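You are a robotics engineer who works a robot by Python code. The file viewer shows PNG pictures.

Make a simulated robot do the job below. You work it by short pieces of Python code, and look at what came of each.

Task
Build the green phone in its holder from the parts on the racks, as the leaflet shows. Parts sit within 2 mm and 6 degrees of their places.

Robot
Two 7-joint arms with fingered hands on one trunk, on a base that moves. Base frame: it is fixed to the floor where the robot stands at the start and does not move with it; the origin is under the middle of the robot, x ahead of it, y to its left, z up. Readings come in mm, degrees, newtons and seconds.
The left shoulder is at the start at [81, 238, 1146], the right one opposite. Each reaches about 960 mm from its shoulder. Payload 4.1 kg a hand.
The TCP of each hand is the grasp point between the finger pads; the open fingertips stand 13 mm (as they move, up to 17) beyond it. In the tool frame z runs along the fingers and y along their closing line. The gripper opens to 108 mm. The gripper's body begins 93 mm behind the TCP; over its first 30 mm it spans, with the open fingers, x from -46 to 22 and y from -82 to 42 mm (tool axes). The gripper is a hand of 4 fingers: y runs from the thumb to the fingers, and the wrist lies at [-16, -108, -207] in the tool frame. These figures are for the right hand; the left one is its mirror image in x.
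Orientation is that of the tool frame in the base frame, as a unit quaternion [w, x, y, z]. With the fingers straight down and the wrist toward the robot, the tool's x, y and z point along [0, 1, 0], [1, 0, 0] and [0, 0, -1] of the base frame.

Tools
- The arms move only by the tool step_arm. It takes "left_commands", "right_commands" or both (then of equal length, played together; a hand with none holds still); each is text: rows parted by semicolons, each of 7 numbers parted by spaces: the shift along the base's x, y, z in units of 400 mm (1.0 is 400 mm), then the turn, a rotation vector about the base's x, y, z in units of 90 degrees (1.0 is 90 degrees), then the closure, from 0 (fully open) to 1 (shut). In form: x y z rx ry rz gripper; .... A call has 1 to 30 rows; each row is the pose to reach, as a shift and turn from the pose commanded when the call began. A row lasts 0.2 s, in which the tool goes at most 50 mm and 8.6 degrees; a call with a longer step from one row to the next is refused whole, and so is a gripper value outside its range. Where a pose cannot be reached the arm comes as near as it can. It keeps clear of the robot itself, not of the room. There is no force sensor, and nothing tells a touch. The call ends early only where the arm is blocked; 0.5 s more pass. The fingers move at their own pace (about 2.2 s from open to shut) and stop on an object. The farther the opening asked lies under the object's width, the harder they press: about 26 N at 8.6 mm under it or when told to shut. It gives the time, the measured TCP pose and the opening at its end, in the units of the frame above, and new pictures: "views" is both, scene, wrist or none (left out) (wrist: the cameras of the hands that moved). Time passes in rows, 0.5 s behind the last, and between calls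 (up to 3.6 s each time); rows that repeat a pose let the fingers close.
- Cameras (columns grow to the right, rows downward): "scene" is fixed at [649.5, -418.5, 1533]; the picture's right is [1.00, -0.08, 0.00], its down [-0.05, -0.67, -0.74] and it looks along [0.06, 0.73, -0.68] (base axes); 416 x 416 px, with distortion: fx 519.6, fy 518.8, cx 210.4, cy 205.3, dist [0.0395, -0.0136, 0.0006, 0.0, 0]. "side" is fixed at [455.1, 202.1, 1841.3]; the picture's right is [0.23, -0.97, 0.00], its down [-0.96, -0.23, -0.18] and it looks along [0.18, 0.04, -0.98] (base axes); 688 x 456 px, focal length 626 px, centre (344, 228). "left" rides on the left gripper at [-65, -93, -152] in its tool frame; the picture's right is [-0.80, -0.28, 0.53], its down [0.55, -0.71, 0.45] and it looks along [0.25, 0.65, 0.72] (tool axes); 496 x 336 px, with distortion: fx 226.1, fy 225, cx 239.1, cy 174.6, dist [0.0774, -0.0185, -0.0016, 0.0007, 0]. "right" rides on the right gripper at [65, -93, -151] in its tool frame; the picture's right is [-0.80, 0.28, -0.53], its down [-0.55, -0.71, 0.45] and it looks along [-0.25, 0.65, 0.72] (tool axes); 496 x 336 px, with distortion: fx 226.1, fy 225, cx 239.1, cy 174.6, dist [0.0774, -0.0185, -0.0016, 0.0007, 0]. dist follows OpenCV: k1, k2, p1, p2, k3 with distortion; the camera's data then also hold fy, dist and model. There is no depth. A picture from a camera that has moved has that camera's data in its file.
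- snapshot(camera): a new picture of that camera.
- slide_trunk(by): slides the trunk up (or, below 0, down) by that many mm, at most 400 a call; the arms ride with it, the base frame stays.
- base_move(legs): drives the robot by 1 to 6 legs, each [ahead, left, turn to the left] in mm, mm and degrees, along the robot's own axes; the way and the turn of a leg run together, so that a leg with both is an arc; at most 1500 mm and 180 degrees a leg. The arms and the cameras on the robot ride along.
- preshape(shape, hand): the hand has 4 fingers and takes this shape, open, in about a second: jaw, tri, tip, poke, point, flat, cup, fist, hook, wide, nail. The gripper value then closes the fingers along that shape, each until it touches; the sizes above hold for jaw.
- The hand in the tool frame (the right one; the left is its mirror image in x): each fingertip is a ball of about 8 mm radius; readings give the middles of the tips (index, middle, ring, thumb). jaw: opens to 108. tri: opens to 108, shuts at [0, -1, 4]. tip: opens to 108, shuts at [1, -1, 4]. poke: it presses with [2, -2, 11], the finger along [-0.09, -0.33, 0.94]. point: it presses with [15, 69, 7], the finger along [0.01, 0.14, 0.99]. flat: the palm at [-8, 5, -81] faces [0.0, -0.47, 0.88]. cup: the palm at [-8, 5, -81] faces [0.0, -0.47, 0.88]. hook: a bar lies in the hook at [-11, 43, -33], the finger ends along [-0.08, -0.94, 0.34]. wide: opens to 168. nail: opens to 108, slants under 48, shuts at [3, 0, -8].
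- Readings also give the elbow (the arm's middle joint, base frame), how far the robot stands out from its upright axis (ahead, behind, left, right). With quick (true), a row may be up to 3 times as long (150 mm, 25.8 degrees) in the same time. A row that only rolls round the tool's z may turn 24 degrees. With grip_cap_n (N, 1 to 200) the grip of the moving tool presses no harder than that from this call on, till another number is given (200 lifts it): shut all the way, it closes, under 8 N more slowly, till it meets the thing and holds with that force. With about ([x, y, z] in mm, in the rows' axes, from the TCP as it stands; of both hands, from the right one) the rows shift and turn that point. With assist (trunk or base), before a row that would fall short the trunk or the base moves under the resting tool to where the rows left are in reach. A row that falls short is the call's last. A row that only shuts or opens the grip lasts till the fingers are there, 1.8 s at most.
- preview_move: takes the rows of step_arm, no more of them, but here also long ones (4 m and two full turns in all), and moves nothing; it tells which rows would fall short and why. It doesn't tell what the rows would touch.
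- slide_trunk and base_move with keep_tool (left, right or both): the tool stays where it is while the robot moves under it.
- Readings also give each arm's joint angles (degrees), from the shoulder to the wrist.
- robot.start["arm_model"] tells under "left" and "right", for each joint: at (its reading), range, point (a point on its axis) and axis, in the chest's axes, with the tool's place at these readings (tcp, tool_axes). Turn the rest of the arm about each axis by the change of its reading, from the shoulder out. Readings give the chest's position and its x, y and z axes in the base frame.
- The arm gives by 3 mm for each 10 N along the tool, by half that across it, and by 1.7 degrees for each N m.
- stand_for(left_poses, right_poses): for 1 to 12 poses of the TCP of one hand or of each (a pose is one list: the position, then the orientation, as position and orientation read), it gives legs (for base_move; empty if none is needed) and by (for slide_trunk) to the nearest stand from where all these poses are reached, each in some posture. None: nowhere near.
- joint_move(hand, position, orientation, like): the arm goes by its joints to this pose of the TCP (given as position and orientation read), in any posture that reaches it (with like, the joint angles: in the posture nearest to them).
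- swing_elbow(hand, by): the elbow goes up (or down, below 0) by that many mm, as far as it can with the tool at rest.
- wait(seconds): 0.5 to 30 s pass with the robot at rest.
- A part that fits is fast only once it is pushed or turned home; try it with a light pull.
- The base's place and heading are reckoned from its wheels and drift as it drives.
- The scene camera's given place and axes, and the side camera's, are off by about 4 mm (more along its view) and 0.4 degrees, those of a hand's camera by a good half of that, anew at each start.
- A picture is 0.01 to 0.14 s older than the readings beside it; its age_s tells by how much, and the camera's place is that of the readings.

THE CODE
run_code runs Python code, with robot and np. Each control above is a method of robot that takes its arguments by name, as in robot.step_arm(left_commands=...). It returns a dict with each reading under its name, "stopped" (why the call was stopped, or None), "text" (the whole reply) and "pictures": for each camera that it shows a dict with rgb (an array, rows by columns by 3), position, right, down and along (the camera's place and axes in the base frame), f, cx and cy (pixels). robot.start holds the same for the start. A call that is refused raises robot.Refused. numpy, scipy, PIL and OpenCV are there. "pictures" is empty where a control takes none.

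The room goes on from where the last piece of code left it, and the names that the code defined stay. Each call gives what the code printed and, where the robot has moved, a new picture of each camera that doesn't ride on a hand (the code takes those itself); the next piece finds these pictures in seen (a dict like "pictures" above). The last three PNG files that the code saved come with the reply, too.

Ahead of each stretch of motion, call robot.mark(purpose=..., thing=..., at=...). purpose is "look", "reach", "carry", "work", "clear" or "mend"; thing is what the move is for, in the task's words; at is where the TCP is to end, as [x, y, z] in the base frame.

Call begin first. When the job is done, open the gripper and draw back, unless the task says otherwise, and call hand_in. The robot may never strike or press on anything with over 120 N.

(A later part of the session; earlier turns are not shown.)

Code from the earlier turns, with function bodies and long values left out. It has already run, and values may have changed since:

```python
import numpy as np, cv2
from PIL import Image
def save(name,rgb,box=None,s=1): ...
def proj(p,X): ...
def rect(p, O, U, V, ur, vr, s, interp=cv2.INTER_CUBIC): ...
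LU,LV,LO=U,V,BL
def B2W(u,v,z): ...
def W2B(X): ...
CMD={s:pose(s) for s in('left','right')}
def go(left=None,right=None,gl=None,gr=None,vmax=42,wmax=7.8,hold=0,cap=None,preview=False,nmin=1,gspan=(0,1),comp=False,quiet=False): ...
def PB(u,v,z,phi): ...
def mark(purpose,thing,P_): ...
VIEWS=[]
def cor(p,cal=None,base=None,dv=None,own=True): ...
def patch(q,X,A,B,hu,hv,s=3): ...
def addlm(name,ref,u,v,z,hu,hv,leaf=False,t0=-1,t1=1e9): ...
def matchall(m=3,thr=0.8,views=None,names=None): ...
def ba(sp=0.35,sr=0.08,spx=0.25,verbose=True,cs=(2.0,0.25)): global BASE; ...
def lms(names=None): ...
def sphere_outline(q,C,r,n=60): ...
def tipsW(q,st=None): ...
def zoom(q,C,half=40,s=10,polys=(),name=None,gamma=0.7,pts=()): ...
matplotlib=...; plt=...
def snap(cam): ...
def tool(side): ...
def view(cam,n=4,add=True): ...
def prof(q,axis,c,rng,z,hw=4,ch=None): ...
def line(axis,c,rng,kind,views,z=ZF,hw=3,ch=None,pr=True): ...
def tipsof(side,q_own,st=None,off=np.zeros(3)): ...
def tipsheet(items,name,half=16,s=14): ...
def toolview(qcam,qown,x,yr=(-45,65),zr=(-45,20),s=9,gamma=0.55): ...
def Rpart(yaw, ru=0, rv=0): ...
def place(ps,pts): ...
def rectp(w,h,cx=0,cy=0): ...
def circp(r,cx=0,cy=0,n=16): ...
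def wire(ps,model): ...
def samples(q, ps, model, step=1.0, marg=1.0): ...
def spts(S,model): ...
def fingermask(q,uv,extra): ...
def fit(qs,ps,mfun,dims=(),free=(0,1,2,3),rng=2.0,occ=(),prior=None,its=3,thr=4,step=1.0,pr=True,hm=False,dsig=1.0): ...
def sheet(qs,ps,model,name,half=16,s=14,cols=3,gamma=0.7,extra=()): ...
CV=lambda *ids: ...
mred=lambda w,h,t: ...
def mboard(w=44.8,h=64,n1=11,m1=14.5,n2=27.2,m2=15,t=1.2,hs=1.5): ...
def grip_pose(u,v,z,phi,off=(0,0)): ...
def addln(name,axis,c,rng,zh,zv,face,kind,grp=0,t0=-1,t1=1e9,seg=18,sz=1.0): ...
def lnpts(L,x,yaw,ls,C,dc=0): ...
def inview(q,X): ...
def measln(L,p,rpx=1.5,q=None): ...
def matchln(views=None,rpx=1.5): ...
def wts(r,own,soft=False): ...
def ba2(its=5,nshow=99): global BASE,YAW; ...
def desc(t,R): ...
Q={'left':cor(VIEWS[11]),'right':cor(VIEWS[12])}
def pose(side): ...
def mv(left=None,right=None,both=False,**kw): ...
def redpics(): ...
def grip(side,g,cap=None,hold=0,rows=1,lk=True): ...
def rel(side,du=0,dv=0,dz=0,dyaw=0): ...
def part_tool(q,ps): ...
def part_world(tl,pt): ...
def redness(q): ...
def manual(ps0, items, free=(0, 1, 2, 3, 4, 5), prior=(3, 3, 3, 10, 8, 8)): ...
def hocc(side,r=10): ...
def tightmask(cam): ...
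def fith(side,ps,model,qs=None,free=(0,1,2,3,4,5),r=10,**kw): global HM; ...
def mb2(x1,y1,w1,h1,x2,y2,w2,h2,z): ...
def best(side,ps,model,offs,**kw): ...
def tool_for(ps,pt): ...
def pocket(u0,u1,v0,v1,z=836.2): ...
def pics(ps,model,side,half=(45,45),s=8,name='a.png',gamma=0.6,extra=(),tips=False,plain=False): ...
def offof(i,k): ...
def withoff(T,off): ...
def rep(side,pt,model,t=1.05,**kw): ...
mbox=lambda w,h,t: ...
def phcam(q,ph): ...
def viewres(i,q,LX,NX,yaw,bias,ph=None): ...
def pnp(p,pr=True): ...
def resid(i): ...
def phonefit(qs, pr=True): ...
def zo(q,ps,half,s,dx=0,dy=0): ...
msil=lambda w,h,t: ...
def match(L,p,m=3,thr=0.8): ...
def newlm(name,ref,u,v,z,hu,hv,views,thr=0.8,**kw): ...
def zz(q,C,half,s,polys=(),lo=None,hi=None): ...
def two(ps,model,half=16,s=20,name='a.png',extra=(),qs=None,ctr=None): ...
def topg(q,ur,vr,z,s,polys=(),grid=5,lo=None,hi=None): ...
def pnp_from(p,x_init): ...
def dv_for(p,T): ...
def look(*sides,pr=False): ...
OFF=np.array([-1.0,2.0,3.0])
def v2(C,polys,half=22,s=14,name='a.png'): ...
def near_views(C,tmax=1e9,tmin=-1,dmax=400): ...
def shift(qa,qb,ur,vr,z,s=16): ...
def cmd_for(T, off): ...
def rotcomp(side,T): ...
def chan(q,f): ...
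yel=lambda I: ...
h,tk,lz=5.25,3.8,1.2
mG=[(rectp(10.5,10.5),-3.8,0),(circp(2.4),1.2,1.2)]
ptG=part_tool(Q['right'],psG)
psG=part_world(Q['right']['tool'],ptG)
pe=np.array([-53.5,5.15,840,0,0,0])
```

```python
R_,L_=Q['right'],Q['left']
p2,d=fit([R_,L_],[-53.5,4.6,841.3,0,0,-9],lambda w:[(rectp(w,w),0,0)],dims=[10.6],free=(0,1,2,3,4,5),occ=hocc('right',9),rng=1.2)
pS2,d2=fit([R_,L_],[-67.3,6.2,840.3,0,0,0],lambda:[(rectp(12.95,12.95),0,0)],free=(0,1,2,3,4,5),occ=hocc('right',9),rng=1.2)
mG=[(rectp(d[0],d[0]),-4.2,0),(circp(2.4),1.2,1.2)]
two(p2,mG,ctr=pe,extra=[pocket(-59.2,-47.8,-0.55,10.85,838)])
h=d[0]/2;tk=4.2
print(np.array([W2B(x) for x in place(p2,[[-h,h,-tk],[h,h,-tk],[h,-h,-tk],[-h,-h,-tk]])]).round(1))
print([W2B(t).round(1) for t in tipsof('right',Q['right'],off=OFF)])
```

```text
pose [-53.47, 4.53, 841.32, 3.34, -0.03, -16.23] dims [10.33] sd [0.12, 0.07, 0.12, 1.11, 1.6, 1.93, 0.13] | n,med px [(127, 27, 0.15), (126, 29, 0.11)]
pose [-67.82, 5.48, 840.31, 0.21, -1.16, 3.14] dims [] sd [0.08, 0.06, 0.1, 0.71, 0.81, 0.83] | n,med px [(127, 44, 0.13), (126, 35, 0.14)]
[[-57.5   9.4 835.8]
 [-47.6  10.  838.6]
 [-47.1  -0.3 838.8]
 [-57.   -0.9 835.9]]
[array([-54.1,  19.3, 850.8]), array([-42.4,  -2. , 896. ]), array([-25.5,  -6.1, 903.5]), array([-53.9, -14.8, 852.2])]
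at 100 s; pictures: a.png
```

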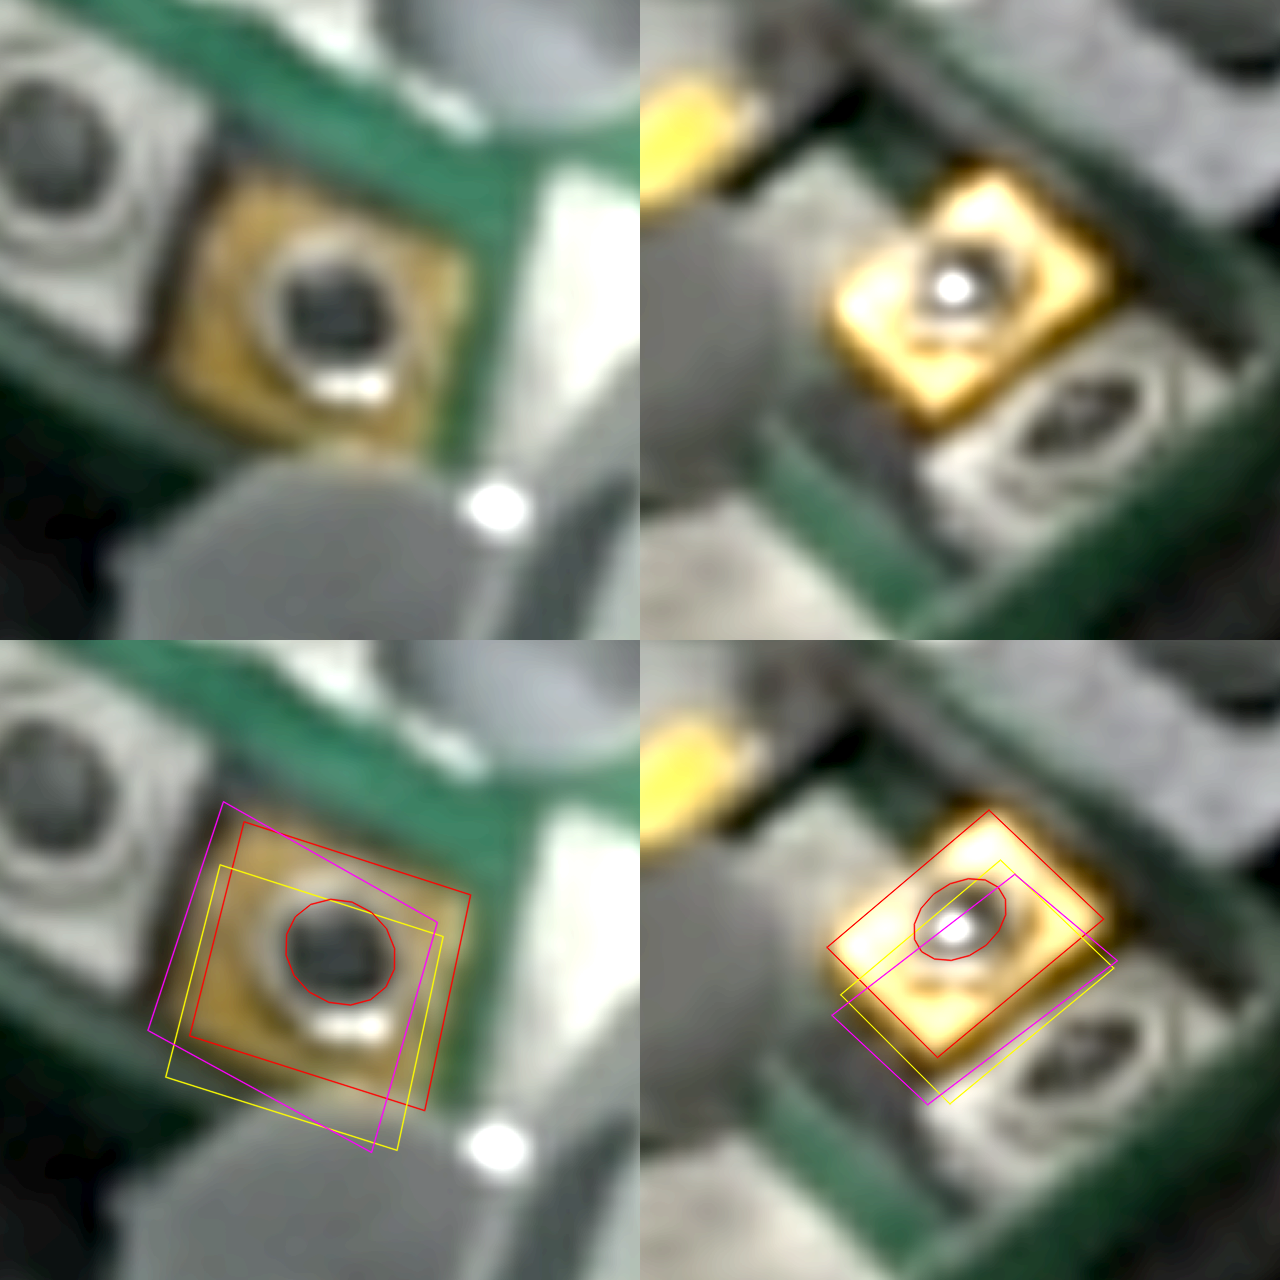

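```python
W=[rel('right',2,-1,3.5),rel('right',11,-12.5,3.8),rel('right',13.3,-14.3,1.5),rel('right',13.0,-14.4,-0.9),rel('right',8.3,-14.4,-1.1)]
mark('mend','gold camera',W[-1])
go(right=W[:4],vmax=10,quiet=True)
r=mv(right=W[4:],comp=False,both=True,vmax=2.5)
R_,L_=Q['right'],Q['left']
print([W2B(t).round(1) for t in tipsof('right',R_,off=OFF)])
v2(B2W(-51,5,843),wire(p2,mG))
```

```text
#128 left [-180.84, 130.68, 864.49] yaw -89.90 tilt -0.12 -0.26 | true-cmd [-4.0, -0.46, -0.83] open 57.0 [0.0, 36.3, -3.3] [3.3, -37.6, -3.7] [n 46 med 0.08 sd 0.16 ph [0.12, -0.15, 0.07]]
#129 right [-44.72, -13.06, 845.22] yaw -2.89 tilt 0.09 0.05 | true-cmd [-3.06, -2.24, -0.98] open 18.1 [2.9, 16.2, -7.7] [0.1, -17.2, -9.4] [n 50 med 0.06 sd 0.22 ph [0.4, -0.15, 0.05]]
[array([-45.7,   5.2, 849.9]), array([-34.4, -15.2, 893.8]), array([-17.1, -20.3, 902.6]), array([-44.6, -28.3, 851.6])]
at 103 s; pictures: scene, side, a.png
```

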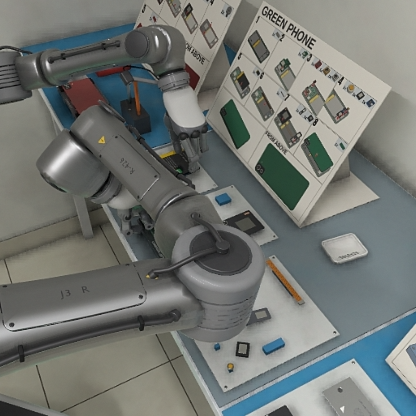

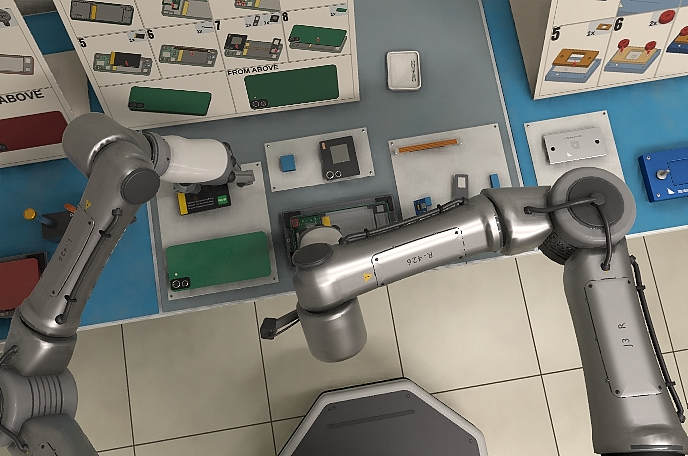

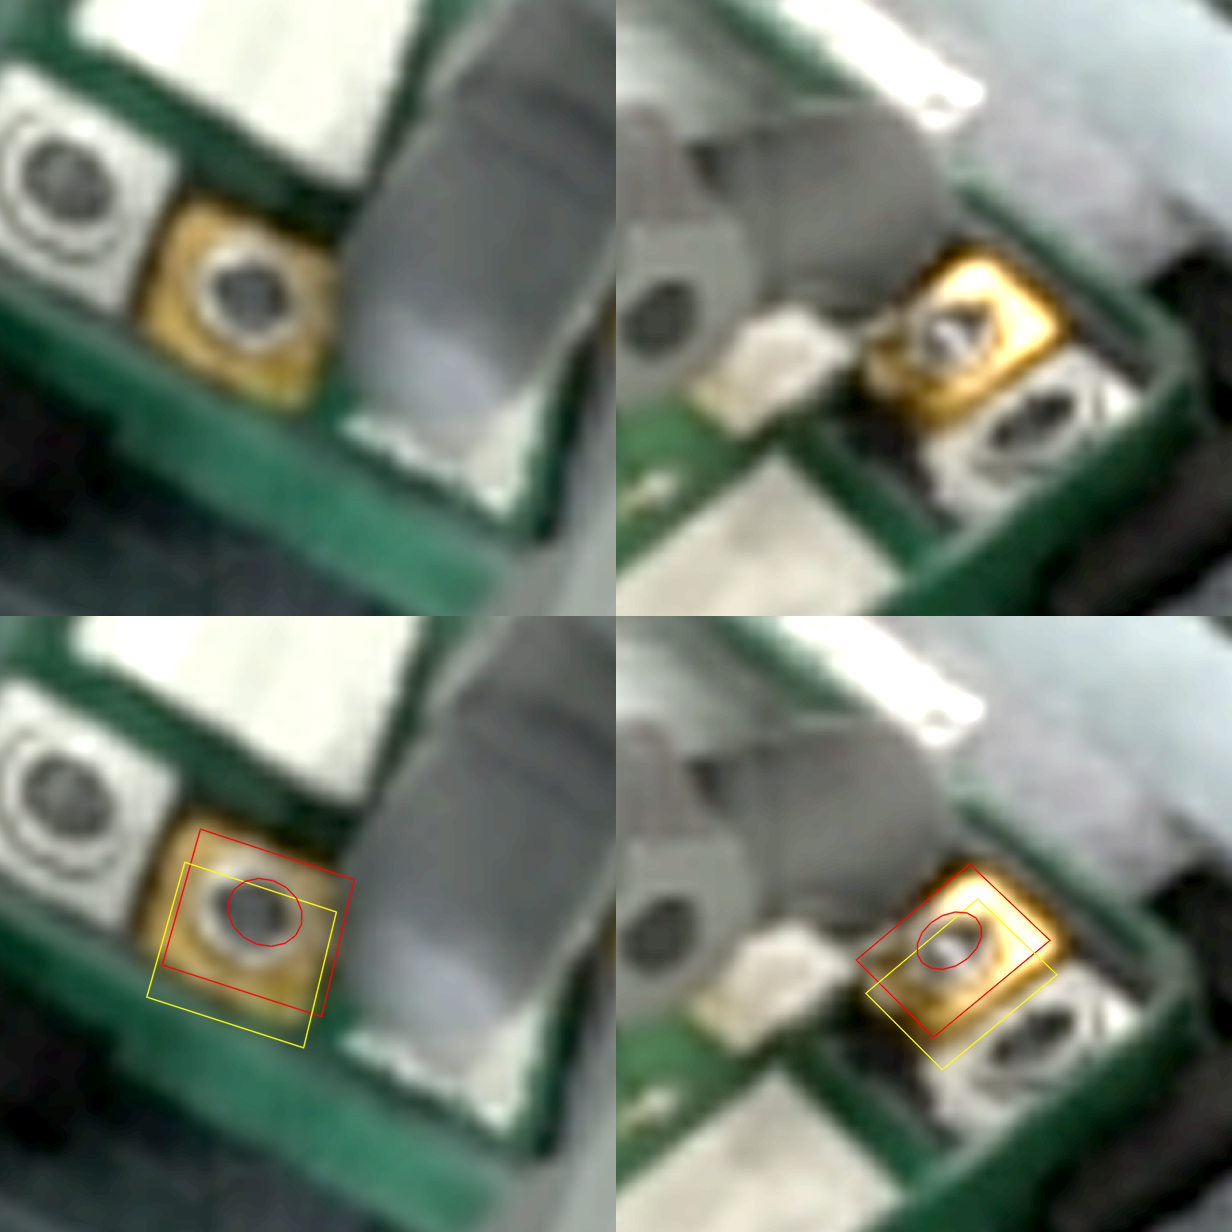

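```python
for i0 in([-54.4,4.5,841.3,0,0,-13],[-54.3,4.5,840.5,0,0,-4]):
    p3,d=fit([R_,L_],i0,lambda:[(rectp(10.4,10.4),0,0)],free=(0,1,2,3,4,5),occ=hocc('right',8.5),rng=1.2)
two(p3,mG,half=14,s=22)
h=5.2;tk=4.2
print(np.array([W2B(x) for x in place(p3,[[-h,h,-tk],[h,h,-tk],[h,-h,-tk],[-h,-h,-tk]])]).round(1))
pS2,d2=fit([R_,L_],[-67.8,5.5,840.3,0,0,0],lambda:[(rectp(12.95,12.95),0,0)],free=(0,1,2,3,4,5),occ=hocc('right',9),rng=1.2)
```

```text
pose [-54.56, 4.18, 841.31, 2.48, 4.39, -12.58] dims [] sd [0.13, 0.08, 0.12, 1.34, 1.69, 1.77] | n,med px [(129, 26, 0.24), (128, 29, 0.2)]
pose [-54.58, 4.22, 841.26, 2.44, 3.43, -11.38] dims [] sd [0.13, 0.08, 0.12, 1.34, 1.59, 1.74] | n,med px [(129, 26, 0.24), (128, 28, 0.18)]
[[-59.1   9.5 836.4]
 [-48.9   9.8 838.5]
 [-48.4  -0.5 837.9]
 [-58.6  -0.9 835.8]]
pose [-67.9, 5.64, 840.2, -0.45, -2.21, 2.68] dims [] sd [0.07, 0.06, 0.1, 0.76, 0.88, 0.98] | n,med px [(129, 44, 0.1), (128, 32, 0.15)]
at 103 s; pictures: a.png
```

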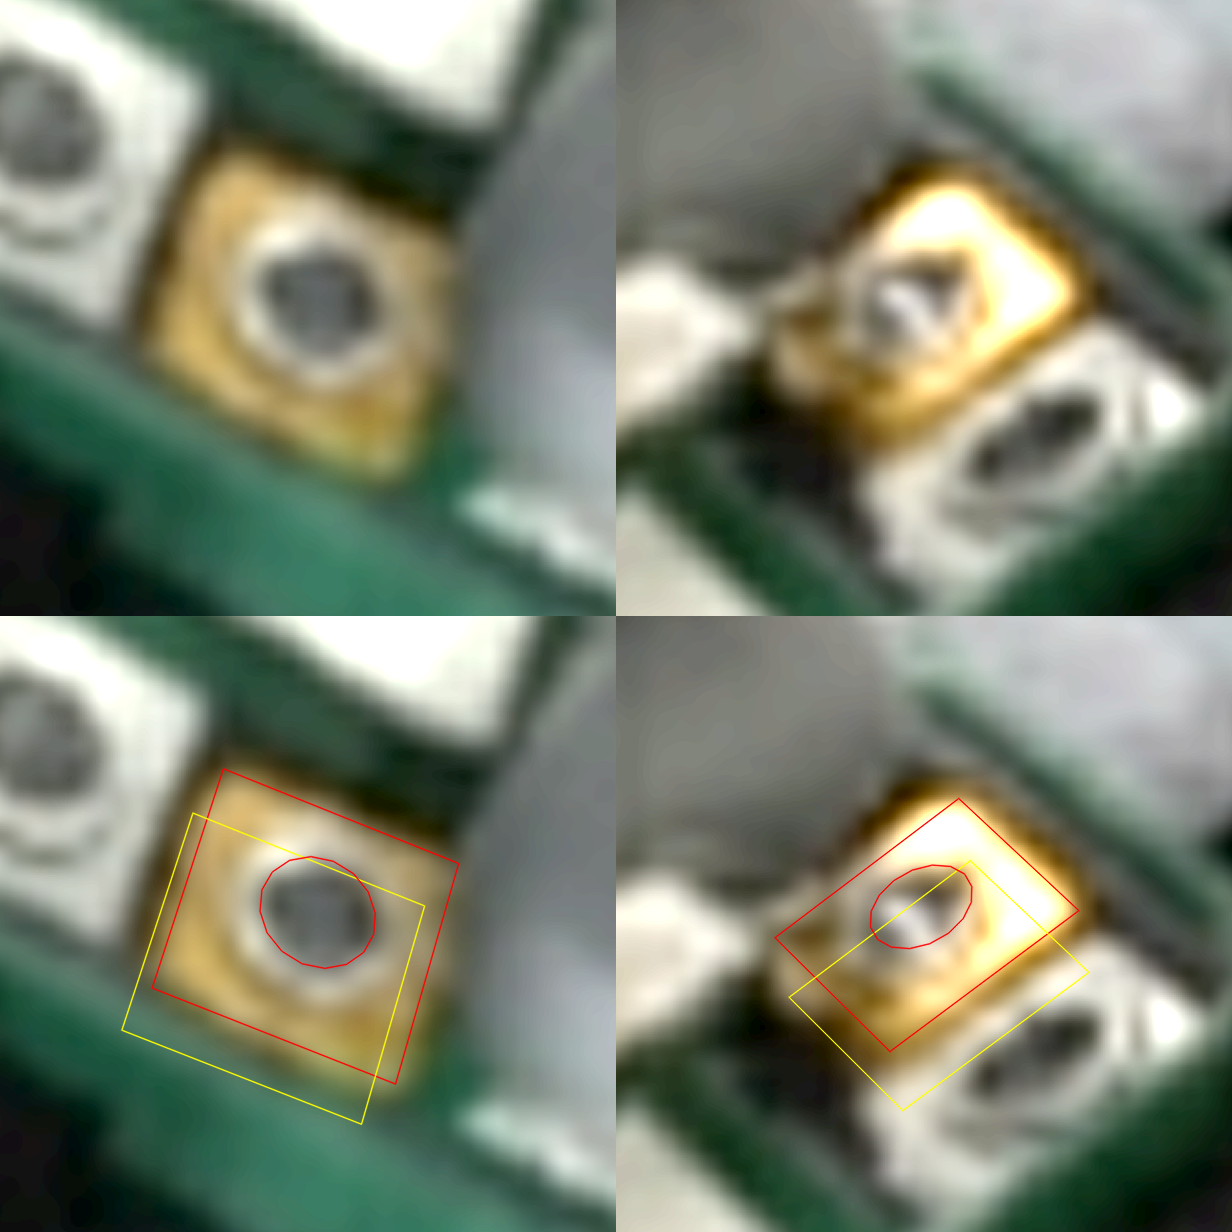

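```python
r=mv(right=[rel('right',-1.3,0,-0.3)],comp=False,both=True,vmax=2.5)
R_,L_=Q['right'],Q['left']
print([W2B(t).round(1) for t in tipsof('right',R_,off=OFF)])
for i0 in([-55,4.3,841.3,0,0,-12],[-54.6,4.3,840.3,0,0,0]):
    p3,d=fit([R_,L_],i0,lambda:[(rectp(10.4,10.4),0,0)],free=(0,1,2,3,4,5),occ=hocc('right',8.5),rng=1.2)
two(p3,mG,half=14,s=22)
```

```text
#130 left [-180.91, 130.7, 864.51] yaw -89.91 tilt -0.13 -0.27 | true-cmd [-4.06, -0.44, -0.82] open 57.0 [0.0, 36.3, -3.3] [3.3, -37.6, -3.7] [n 45 med 0.07 sd 0.16 ph [0.12, -0.15, 0.07]]
#131 right [-45.66, -12.23, 844.67] yaw -2.93 tilt 0.06 0.03 | true-cmd [-2.7, -1.41, -1.22] open 18.1 [2.9, 16.2, -7.7] [0.1, -17.2, -9.4] [n 50 med 0.07 sd 0.22 ph [0.4, -0.15, 0.05]]
[array([-46.6,   6. , 849.4]), array([-35.3, -14.3, 893.3]), array([-18.1, -19.4, 902. ]), array([-45.5, -27.5, 851.1])]
pose [-56.03, 4.61, 840.71, 4.53, -1.1, -14.38] dims [] sd [0.14, 0.07, 0.13, 1.6, 1.83, 1.74] | n,med px [(131, 21, 0.33), (130, 33, 0.15)]
pose [-54.42, 4.48, 840.33, 0.77, -1.54, -3.62] dims [] sd [0.11, 0.07, 0.12, 1.27, 1.44, 1.43] | n,med px [(131, 22, 0.13), (130, 28, 0.11)]
at 104 s; pictures: scene, side, a.png
```

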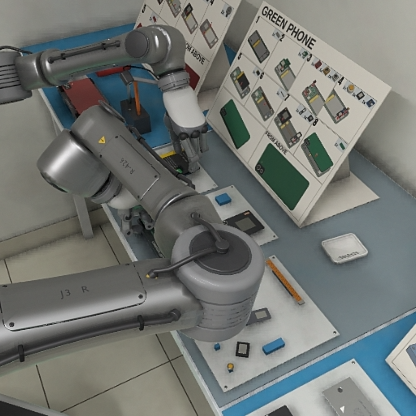

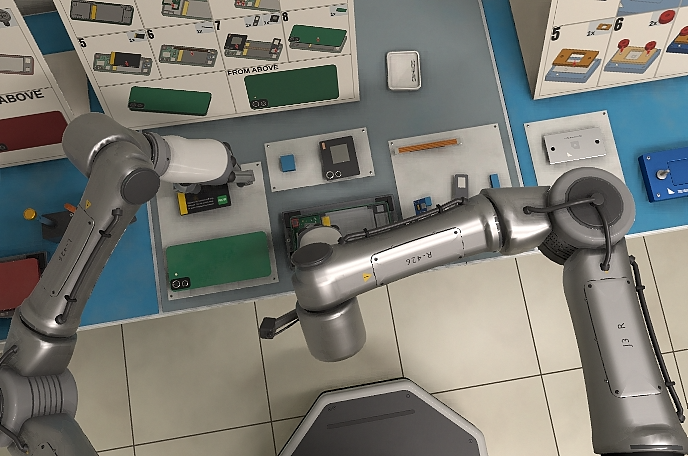

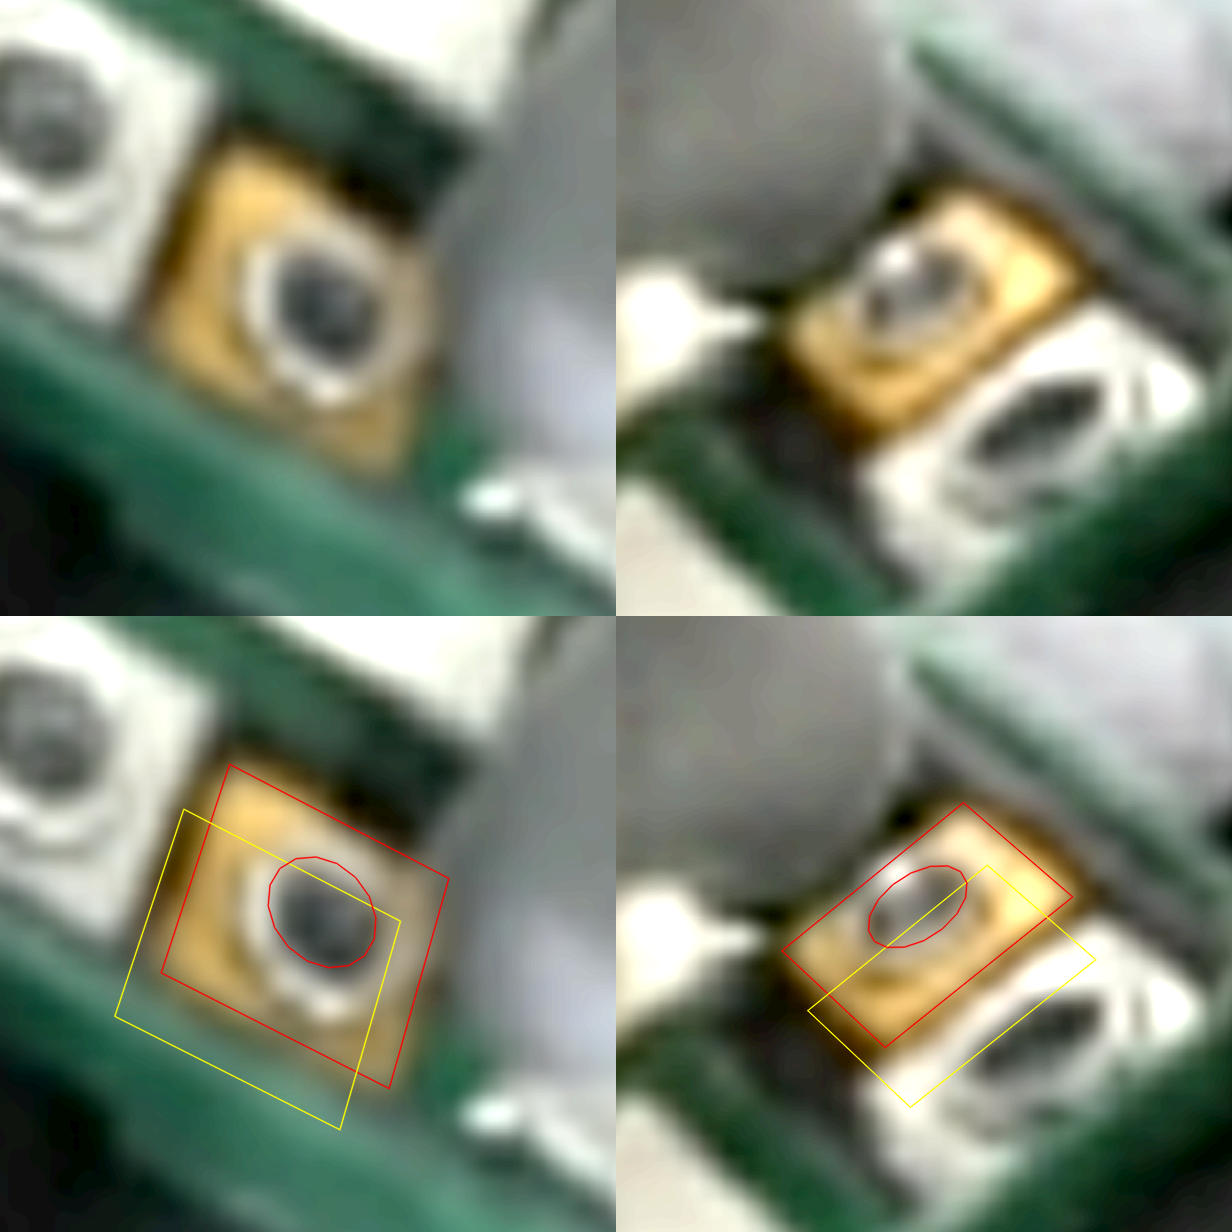

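```python
g=near_views(B2W(72,35,837),dmax=330); print(g)
pkR=[(66.8,77.8,53.4,64.4),(61.8,82.6,25.4,52.0),(61.8,82.6,-0.05,24.65)]
ims=[topg(cor(VIEWS[i]),(54,92),(-8,72),837,8,pkR,grid=10) for i in(107,73,1,59)]
Image.fromarray(np.hstack(ims)).save('a.png')
```

```text
[(211, 104, [120.0, -103.0, 990.0]), (211, 106, [121.0, -102.0, 989.0]), (216, 14, [137.0, -115.0, 979.0]), (216, 16, [138.0, -115.0, 978.0]), (218, 12, [137.0, -113.0, 984.0]), (226, 107, [122.0, -101.0, 1011.0]), (227, 60, [143.0, -120.0, 987.0]), (241, 25, [138.0, -116.0, 1014.0]), (241, 27, [138.0, -116.0, 1014.0]), (241, 43, [137.0, -116.0, 1014.0]), (241, 47, [138.0, -116.0, 1014.0]), (241, 58, [138.0, -116.0, 1014.0]), (242, 18, [138.0, -116.0, 1014.0]), (242, 19, [138.0, -116.0, 1014.0]), (242, 21, [138.0, -116.0, 1014.0]), (242, 23, [138.0, -116.0, 1014.0]), (242, 29, [138.0, -116.0, 1014.0]), (242, 31, [138.0, -116.0, 1014.0]), (242, 33, [138.0, -116.0, 1014.0]), (242, 35, [138.0, -116.0, 1014.0]), (242, 37, [138.0, -116.0, 1014.0]), (242, 39, [138.0, -116.0, 1014.0]), (242, 41, [138.0, -116.0, 1014.0]), (242, 45, [137.0, -116.0, 1014.0]), (242, 49, [138.0, -116.0, 1014.0]), (242, 52, [138.0, -116.0, 1014.0]), (242, 54, [138.0, -116.0, 1014.0]), (242, 56, [138.0, -116.0, 1014.0]), (253, 10, [134.0, -116.0, 1030.0]), (265, 38, [-122.0, -16.0, 1011.0]), (266, 36, [-122.0, -16.0, 1011.0]), (267, 32, [-124.0, -16.0, 1010.0]), (267, 34, [-123.0, -16.0, 1012.0]), (268, 40, [-124.0, -16.0, 1012.0]), (270, 30, [-132.0, -18.0, 1006.0]), (272, 28, [-132.0, -17.0, 1009.0]), (275, 26, [-130.0, -16.0, 1017.0]), (293, 1, [59.0, -65.0, 1112.0]), (293, 20, [-172.0, 106.0, 983.0]), (293, 22, [-172.0, 106.0, 984.0]), (297, 24, [-173.0, 107.0, 989.0]), (298, 11, [-171.0, 104.0, 995.0]), (298, 13, [-171.0, 103.0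, 995.0]), (298, 15, [-171.0, 104.0, 995.0]), (298, 17, [-171.0, 104.0, 995.0]), (311, 9, [-172.0, 106.0, 1017.0])]
at 104 s; pictures: a.png
```

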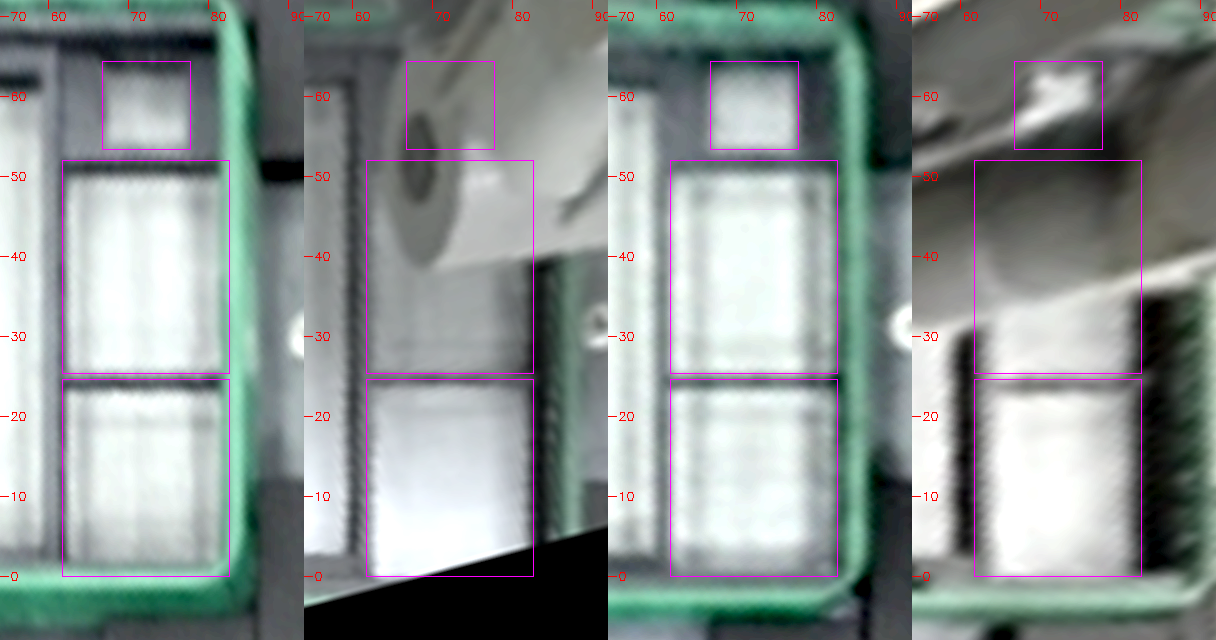

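```python
import matplotlib; matplotlib.use('Agg'); import matplotlib.pyplot as plt
def prf(q,axis,rng,band,z=836.0,st=0.1):
    t=np.arange(rng[0],rng[1],st); b=np.linspace(band[0],band[1],15)
    X=np.array([[B2W(*((a,c) if axis=='u' else (c,a)),z) for a in t] for c in b]); uv=proj(q,X.reshape(-1,3)).reshape(len(b),len(t),2).astype(np.float32)
    I=cv2.remap(q['rgb'].astype(np.float32),uv[...,0],uv[...,1],cv2.INTER_CUBIC).mean((0,2)); return t,I
fig,ax=plt.subplots(4,1,figsize=(14,14))
for i in(1,10,12,11,20,107,104,105):
    q=cor(VIEWS[i]); C=W2B(q['position']); su=(72-C[0])/(C[2]-836); sv=(40-C[1])/(C[2]-836)
    for a,(axs,rng,band) in zip(ax,(('u',(54,90),(55.5,61)),('u',(54,90),(30,47)),('v',(40,72),(69,75)),('v',(-8,32),(66,78)))):
        t,I=prf(q,axs,rng,band); a.plot(t,I/np.percentile(I,85),label='%d su%.2f sv%.2f'%(i,su,sv),lw=1.2); a.grid(True); a.set_xticks(np.arange(rng[0],rng[1],1)); a.set_ylim(0,1.3)
ax[0].legend(fontsize=7,ncol=2); plt.tight_layout(); plt.savefig('a.png',dpi=90); plt.close()
```

```text
Traceback (most recent call last):
  File "code132", line 1, in <module>
    import matplotlib; matplotlib.use('Agg'); import matplotlib.pyplot as plt
    ^^^^^^^^^^^^^^^^^
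ModuleNotFoundError: No module named 'matplotlib'
at 104 s; pictures: none, as the robot has not moved
```

```python
def prf(q,axis,rng,band,z=836.0,st=0.1):
    t=np.arange(rng[0],rng[1],st); b=np.linspace(band[0],band[1],15)
    X=np.array([[B2W(*((a,c) if axis=='u' else (c,a)),z) for a in t] for c in b]); uv=proj(q,X.reshape(-1,3)).reshape(len(b),len(t),2).astype(np.float32)
    I=cv2.remap(q['rgb'].astype(np.float32),uv[...,0],uv[...,1],cv2.INTER_CUBIC).mean((0,2)); return t,I
COL=[(255,0,0),(0,160,0),(0,0,255),(200,0,200),(0,170,170),(200,140,0),(0,0,0),(130,130,130)]
def plot(curves,rng,W=1300,H=300,ymax=1.3):
    im=np.full((H,W,3),255,np.uint8); X=lambda t:(t-rng[0])/(rng[1]-rng[0])*W
    for t in np.arange(np.ceil(rng[0]),rng[1]):
        cv2.line(im,(int(X(t)),0),(int(X(t)),H),(225,225,225)); cv2.putText(im,'%d'%t,(int(X(t))+1,H-4),0,0.36,(0,0,0))
    for k,(t,y,lab) in enumerate(curves):
        cv2.polylines(im,[np.c_[X(t),H-y/ymax*H].astype(np.int32)],False,COL[k%8],1,cv2.LINE_AA); cv2.putText(im,lab,(5+160*k,12),0,0.38,COL[k%8])
    return im
def profs(ids,specs,name='a.png',z=836.0,ctr=(72,40)):
    out=[]
    for axs,rng,band in specs:
        cs=[]
        for i in ids:
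            q=cor(VIEWS[i]); C=W2B(q['position']); su=(ctr[0]-C[0])/(C[2]-z); sv=(ctr[1]-C[1])/(C[2]-z)
            t,I=prf(q,axs,rng,band,z); cs.append((t,I/np.percentile(I,85),'%d su%.2f sv%.2f'%(i,su,sv)))
        out.append(plot(cs,rng))
    Image.fromarray(np.vstack(out)).save(name)
profs((1,12,11,107,105),(('u',(54,90),(55.5,61)),('u',(54,90),(30,47)),('v',(40,72),(69,75)),('v',(-8,32),(66,78))))
```

```text
at 104 s; pictures: a.png
```

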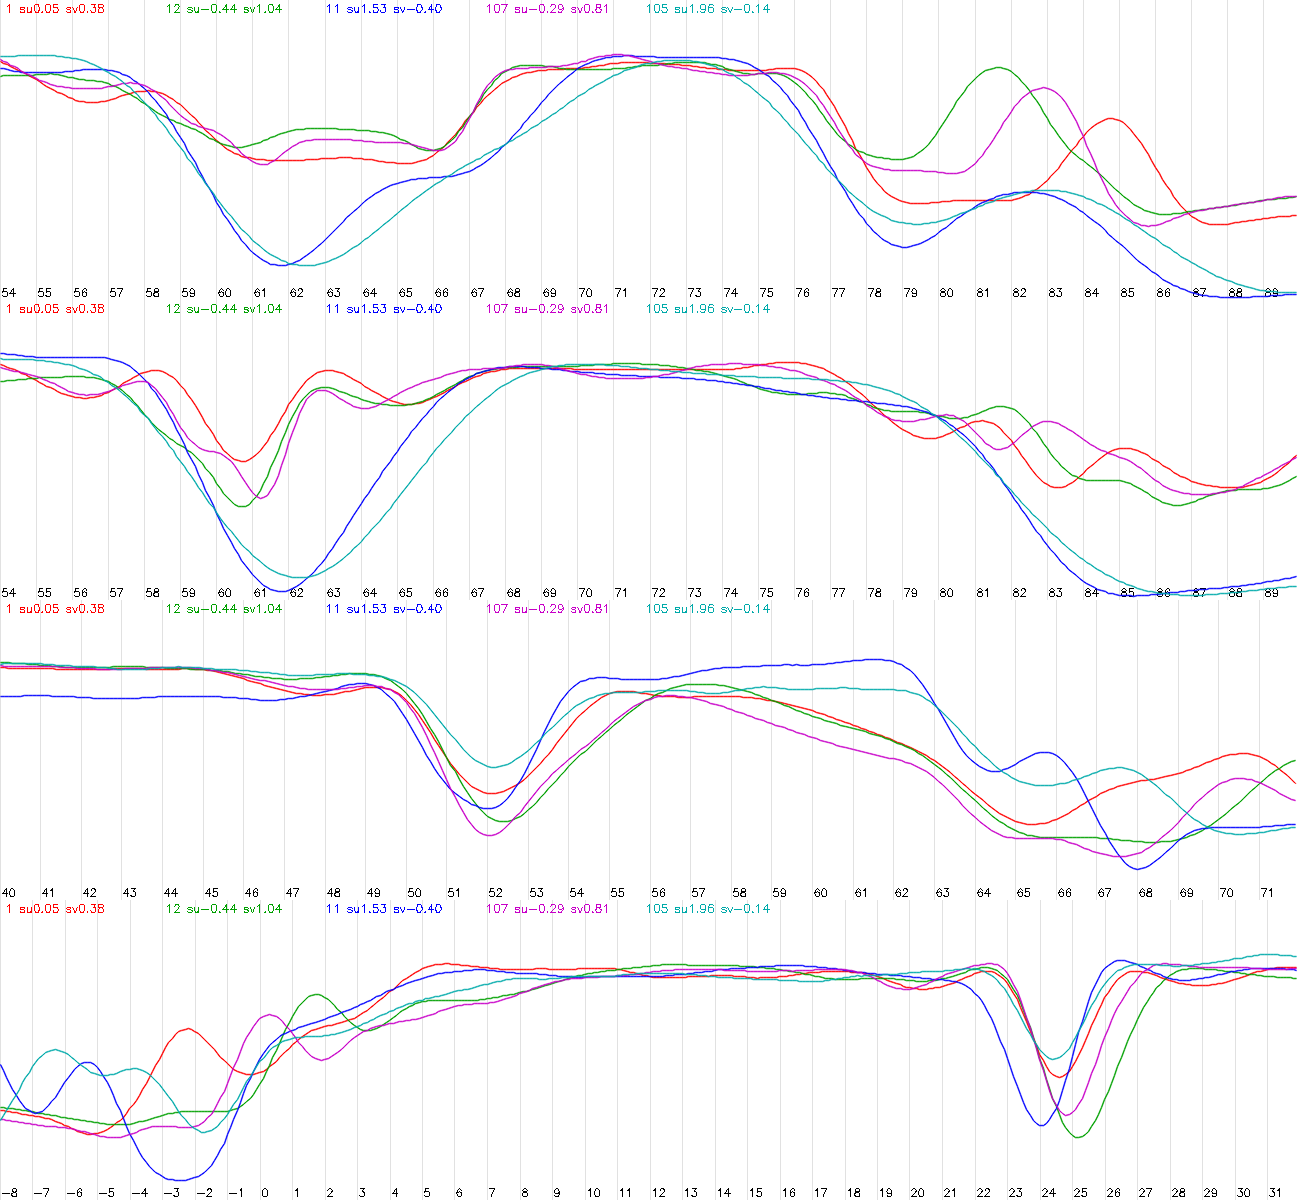

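```python
qs=[cor(VIEWS[i]) for i in(104,107,106,5,2,3)]
pM,d=fit(qs,[272,-7.5,833.7,0,0,0],lambda r,t:[(circp(r),-t,0)],dims=[5,3],free=(0,1,2),rng=1.5)
mM=[(circp(d[0]),-d[1],0)]
ims=[zz(q,B2W(*pM[:3]),12,17,w) for w in((),wire(pM,mM)) for q in(qs[0],qs[1],qs[3])]
Image.fromarray(np.vstack([np.hstack(ims[:3]),np.hstack(ims[3:])])).save('a.png')
q=cor(VIEWS[62])
im=rect(q,LO,LU,LV,(0,420),(0,300),3); Image.fromarray(im).save('b.png')
```

```text
pose [270.36, -7.64, 834.6, 0.0, 0.0, 0.0] dims [4.79, 3.31] sd [0.16, 0.12, 0.21, 0.09, 0.31] | n,med px [(104, 13, 0.12), (107, 12, 0.12), (106, 13, 0.12), (5, 13, 0.16), (2, 14, 0.51), (3, 11, 0.21)]
at 104 s; pictures: a.png, b.png
```

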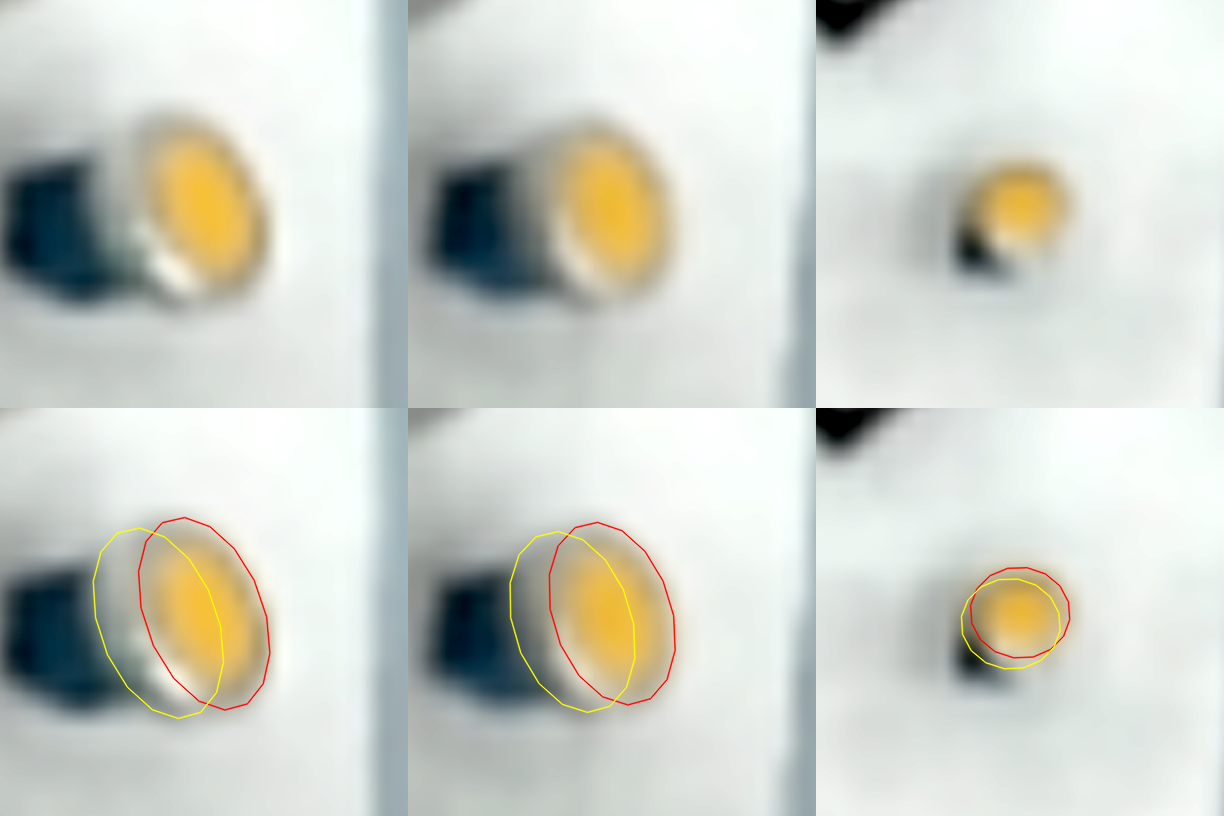

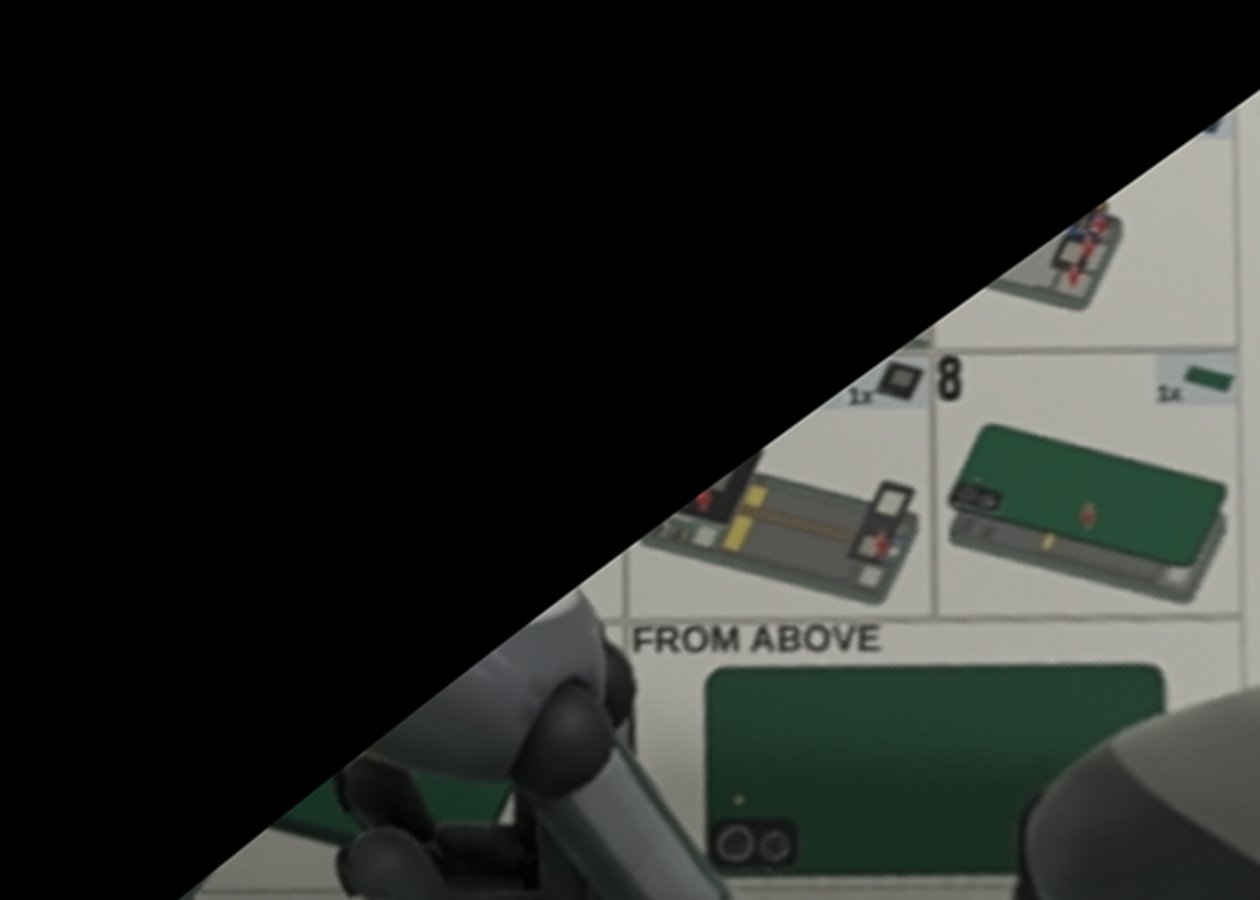

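```python
P=grip_pose(270.4,-7.6,836.4,-3,(0.8,2.7))
a=W2B(Q['right']['tool'][0]); b=W2B(P[0])
W=[PB(a[0]+2,a[1],a[2]+8,-2.9),PB(a[0]+25,a[1],a[2]+24,-3),PB(110,-11,876,-3),PB(b[0]-22,b[1],866,-3),PB(b[0]-3,b[1],853,-3),PB(b[0],b[1],845,-3),P]
W=[rotcomp('right',cmd_for(w,(-3.7,-1.9,-0.6))) for w in W]
mark('reach','coin motor',P)
r=mv(right=W,gr=0.80,vmax=36,comp=False,both=True)
q=Q['right']; T=tipsof('right',q,off=OFF)
mM=[(circp(4.8),-3.3,0)]
Image.fromarray(np.hstack([zz(q,B2W(*pM[:3]),30,10,w) for w in((),wire(pM,mM)+[(sphere_outline(q,T[k],7.5),(0,255,255)) for k in(0,3)])])).save('a.png')
save('b.png',q['rgb'],s=2)
a,b=cor(VIEWS[105]),Q['left']
print('shield',shift(a,b,(-70,-44),(17,46),838.5),'right',shift(a,b,(55,85),(-2,66),836.5),'block',shift(a,b,(-90,-78),(45,80),837),'blockR',shift(a,b,(62,98),(70,82),837))
print(part_tool(q,pM)[0].round(2))
```

```text
#132 left [-180.94, 130.66, 864.56] yaw -89.92 tilt -0.08 -0.26 | true-cmd [-4.09, -0.48, -0.77] open 57.0 [0.0, 36.3, -3.3] [3.3, -37.6, -3.7] [n 60 med 0.08 sd 0.14 ph [0.08, -0.27, 0.01]]
#133 right [271.9, -12.73, 836.94] yaw -2.77 tilt -0.13 0.16 | true-cmd [-2.86, -4.29, -0.06] open 20.5 [2.1, 18.5, -6.8] [0.1, -19.6, -9.7] [n 27 med 0.09 sd 0.26 ph [0.4, -0.49, -0.13]]
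shield [-0.31, -0.44, 1.0] right [-0.19, -0.44, 0.99] block [-0.06, 0.12, 0.99] blockR [0.12, 0.06, 1.0]
[1.8 5.  2.3]
at 107 s; pictures: scene, side, a.png, b.png
```

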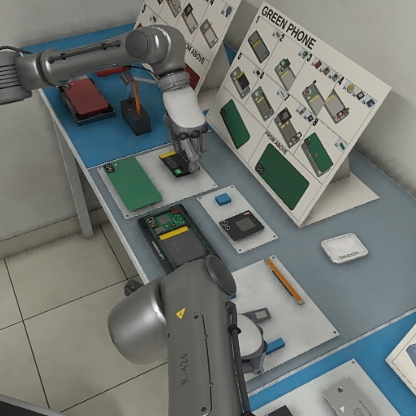

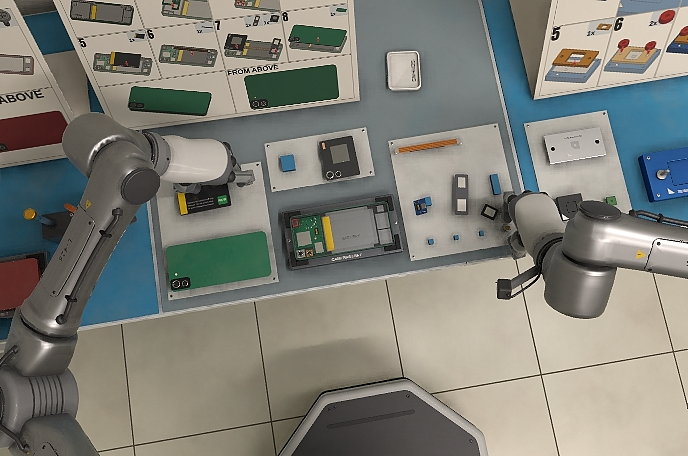

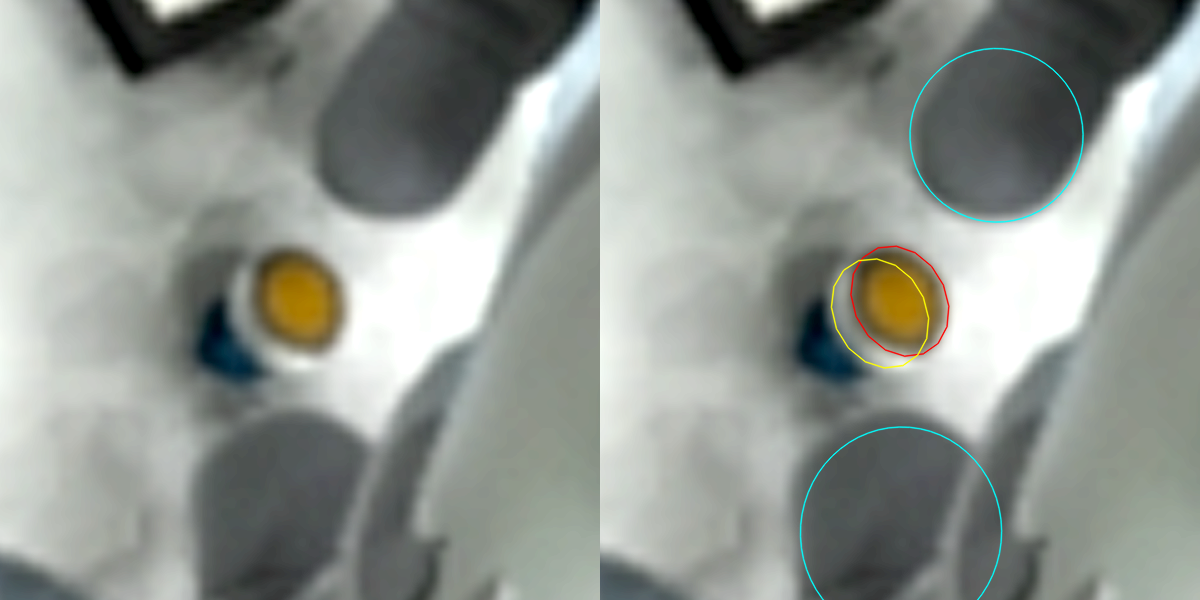

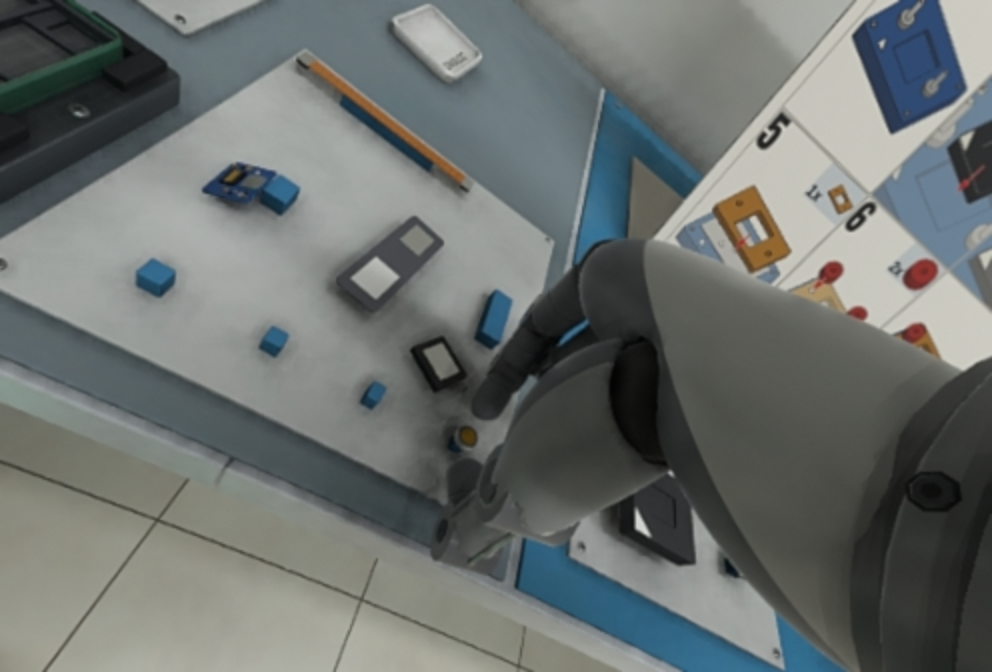

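```python
r=mv(right=[rel('right',-0.7,2.0,-0.5)],comp=False)
q=Q['right']; print(part_tool(q,pM)[0].round(2))
```

```text
#134 right [270.64, -11.14, 836.45] yaw -2.87 tilt -0.03 0.15 | true-cmd [-3.41, -4.7, -0.05] open 20.5 [2.1, 18.5, -6.8] [0.1, -19.6, -9.7] [n 29 med 0.11 sd 0.24 ph [0.4, -0.39, -0.08]]
[0.5 3.5 1.9]
at 108 s; pictures: scene, side
```

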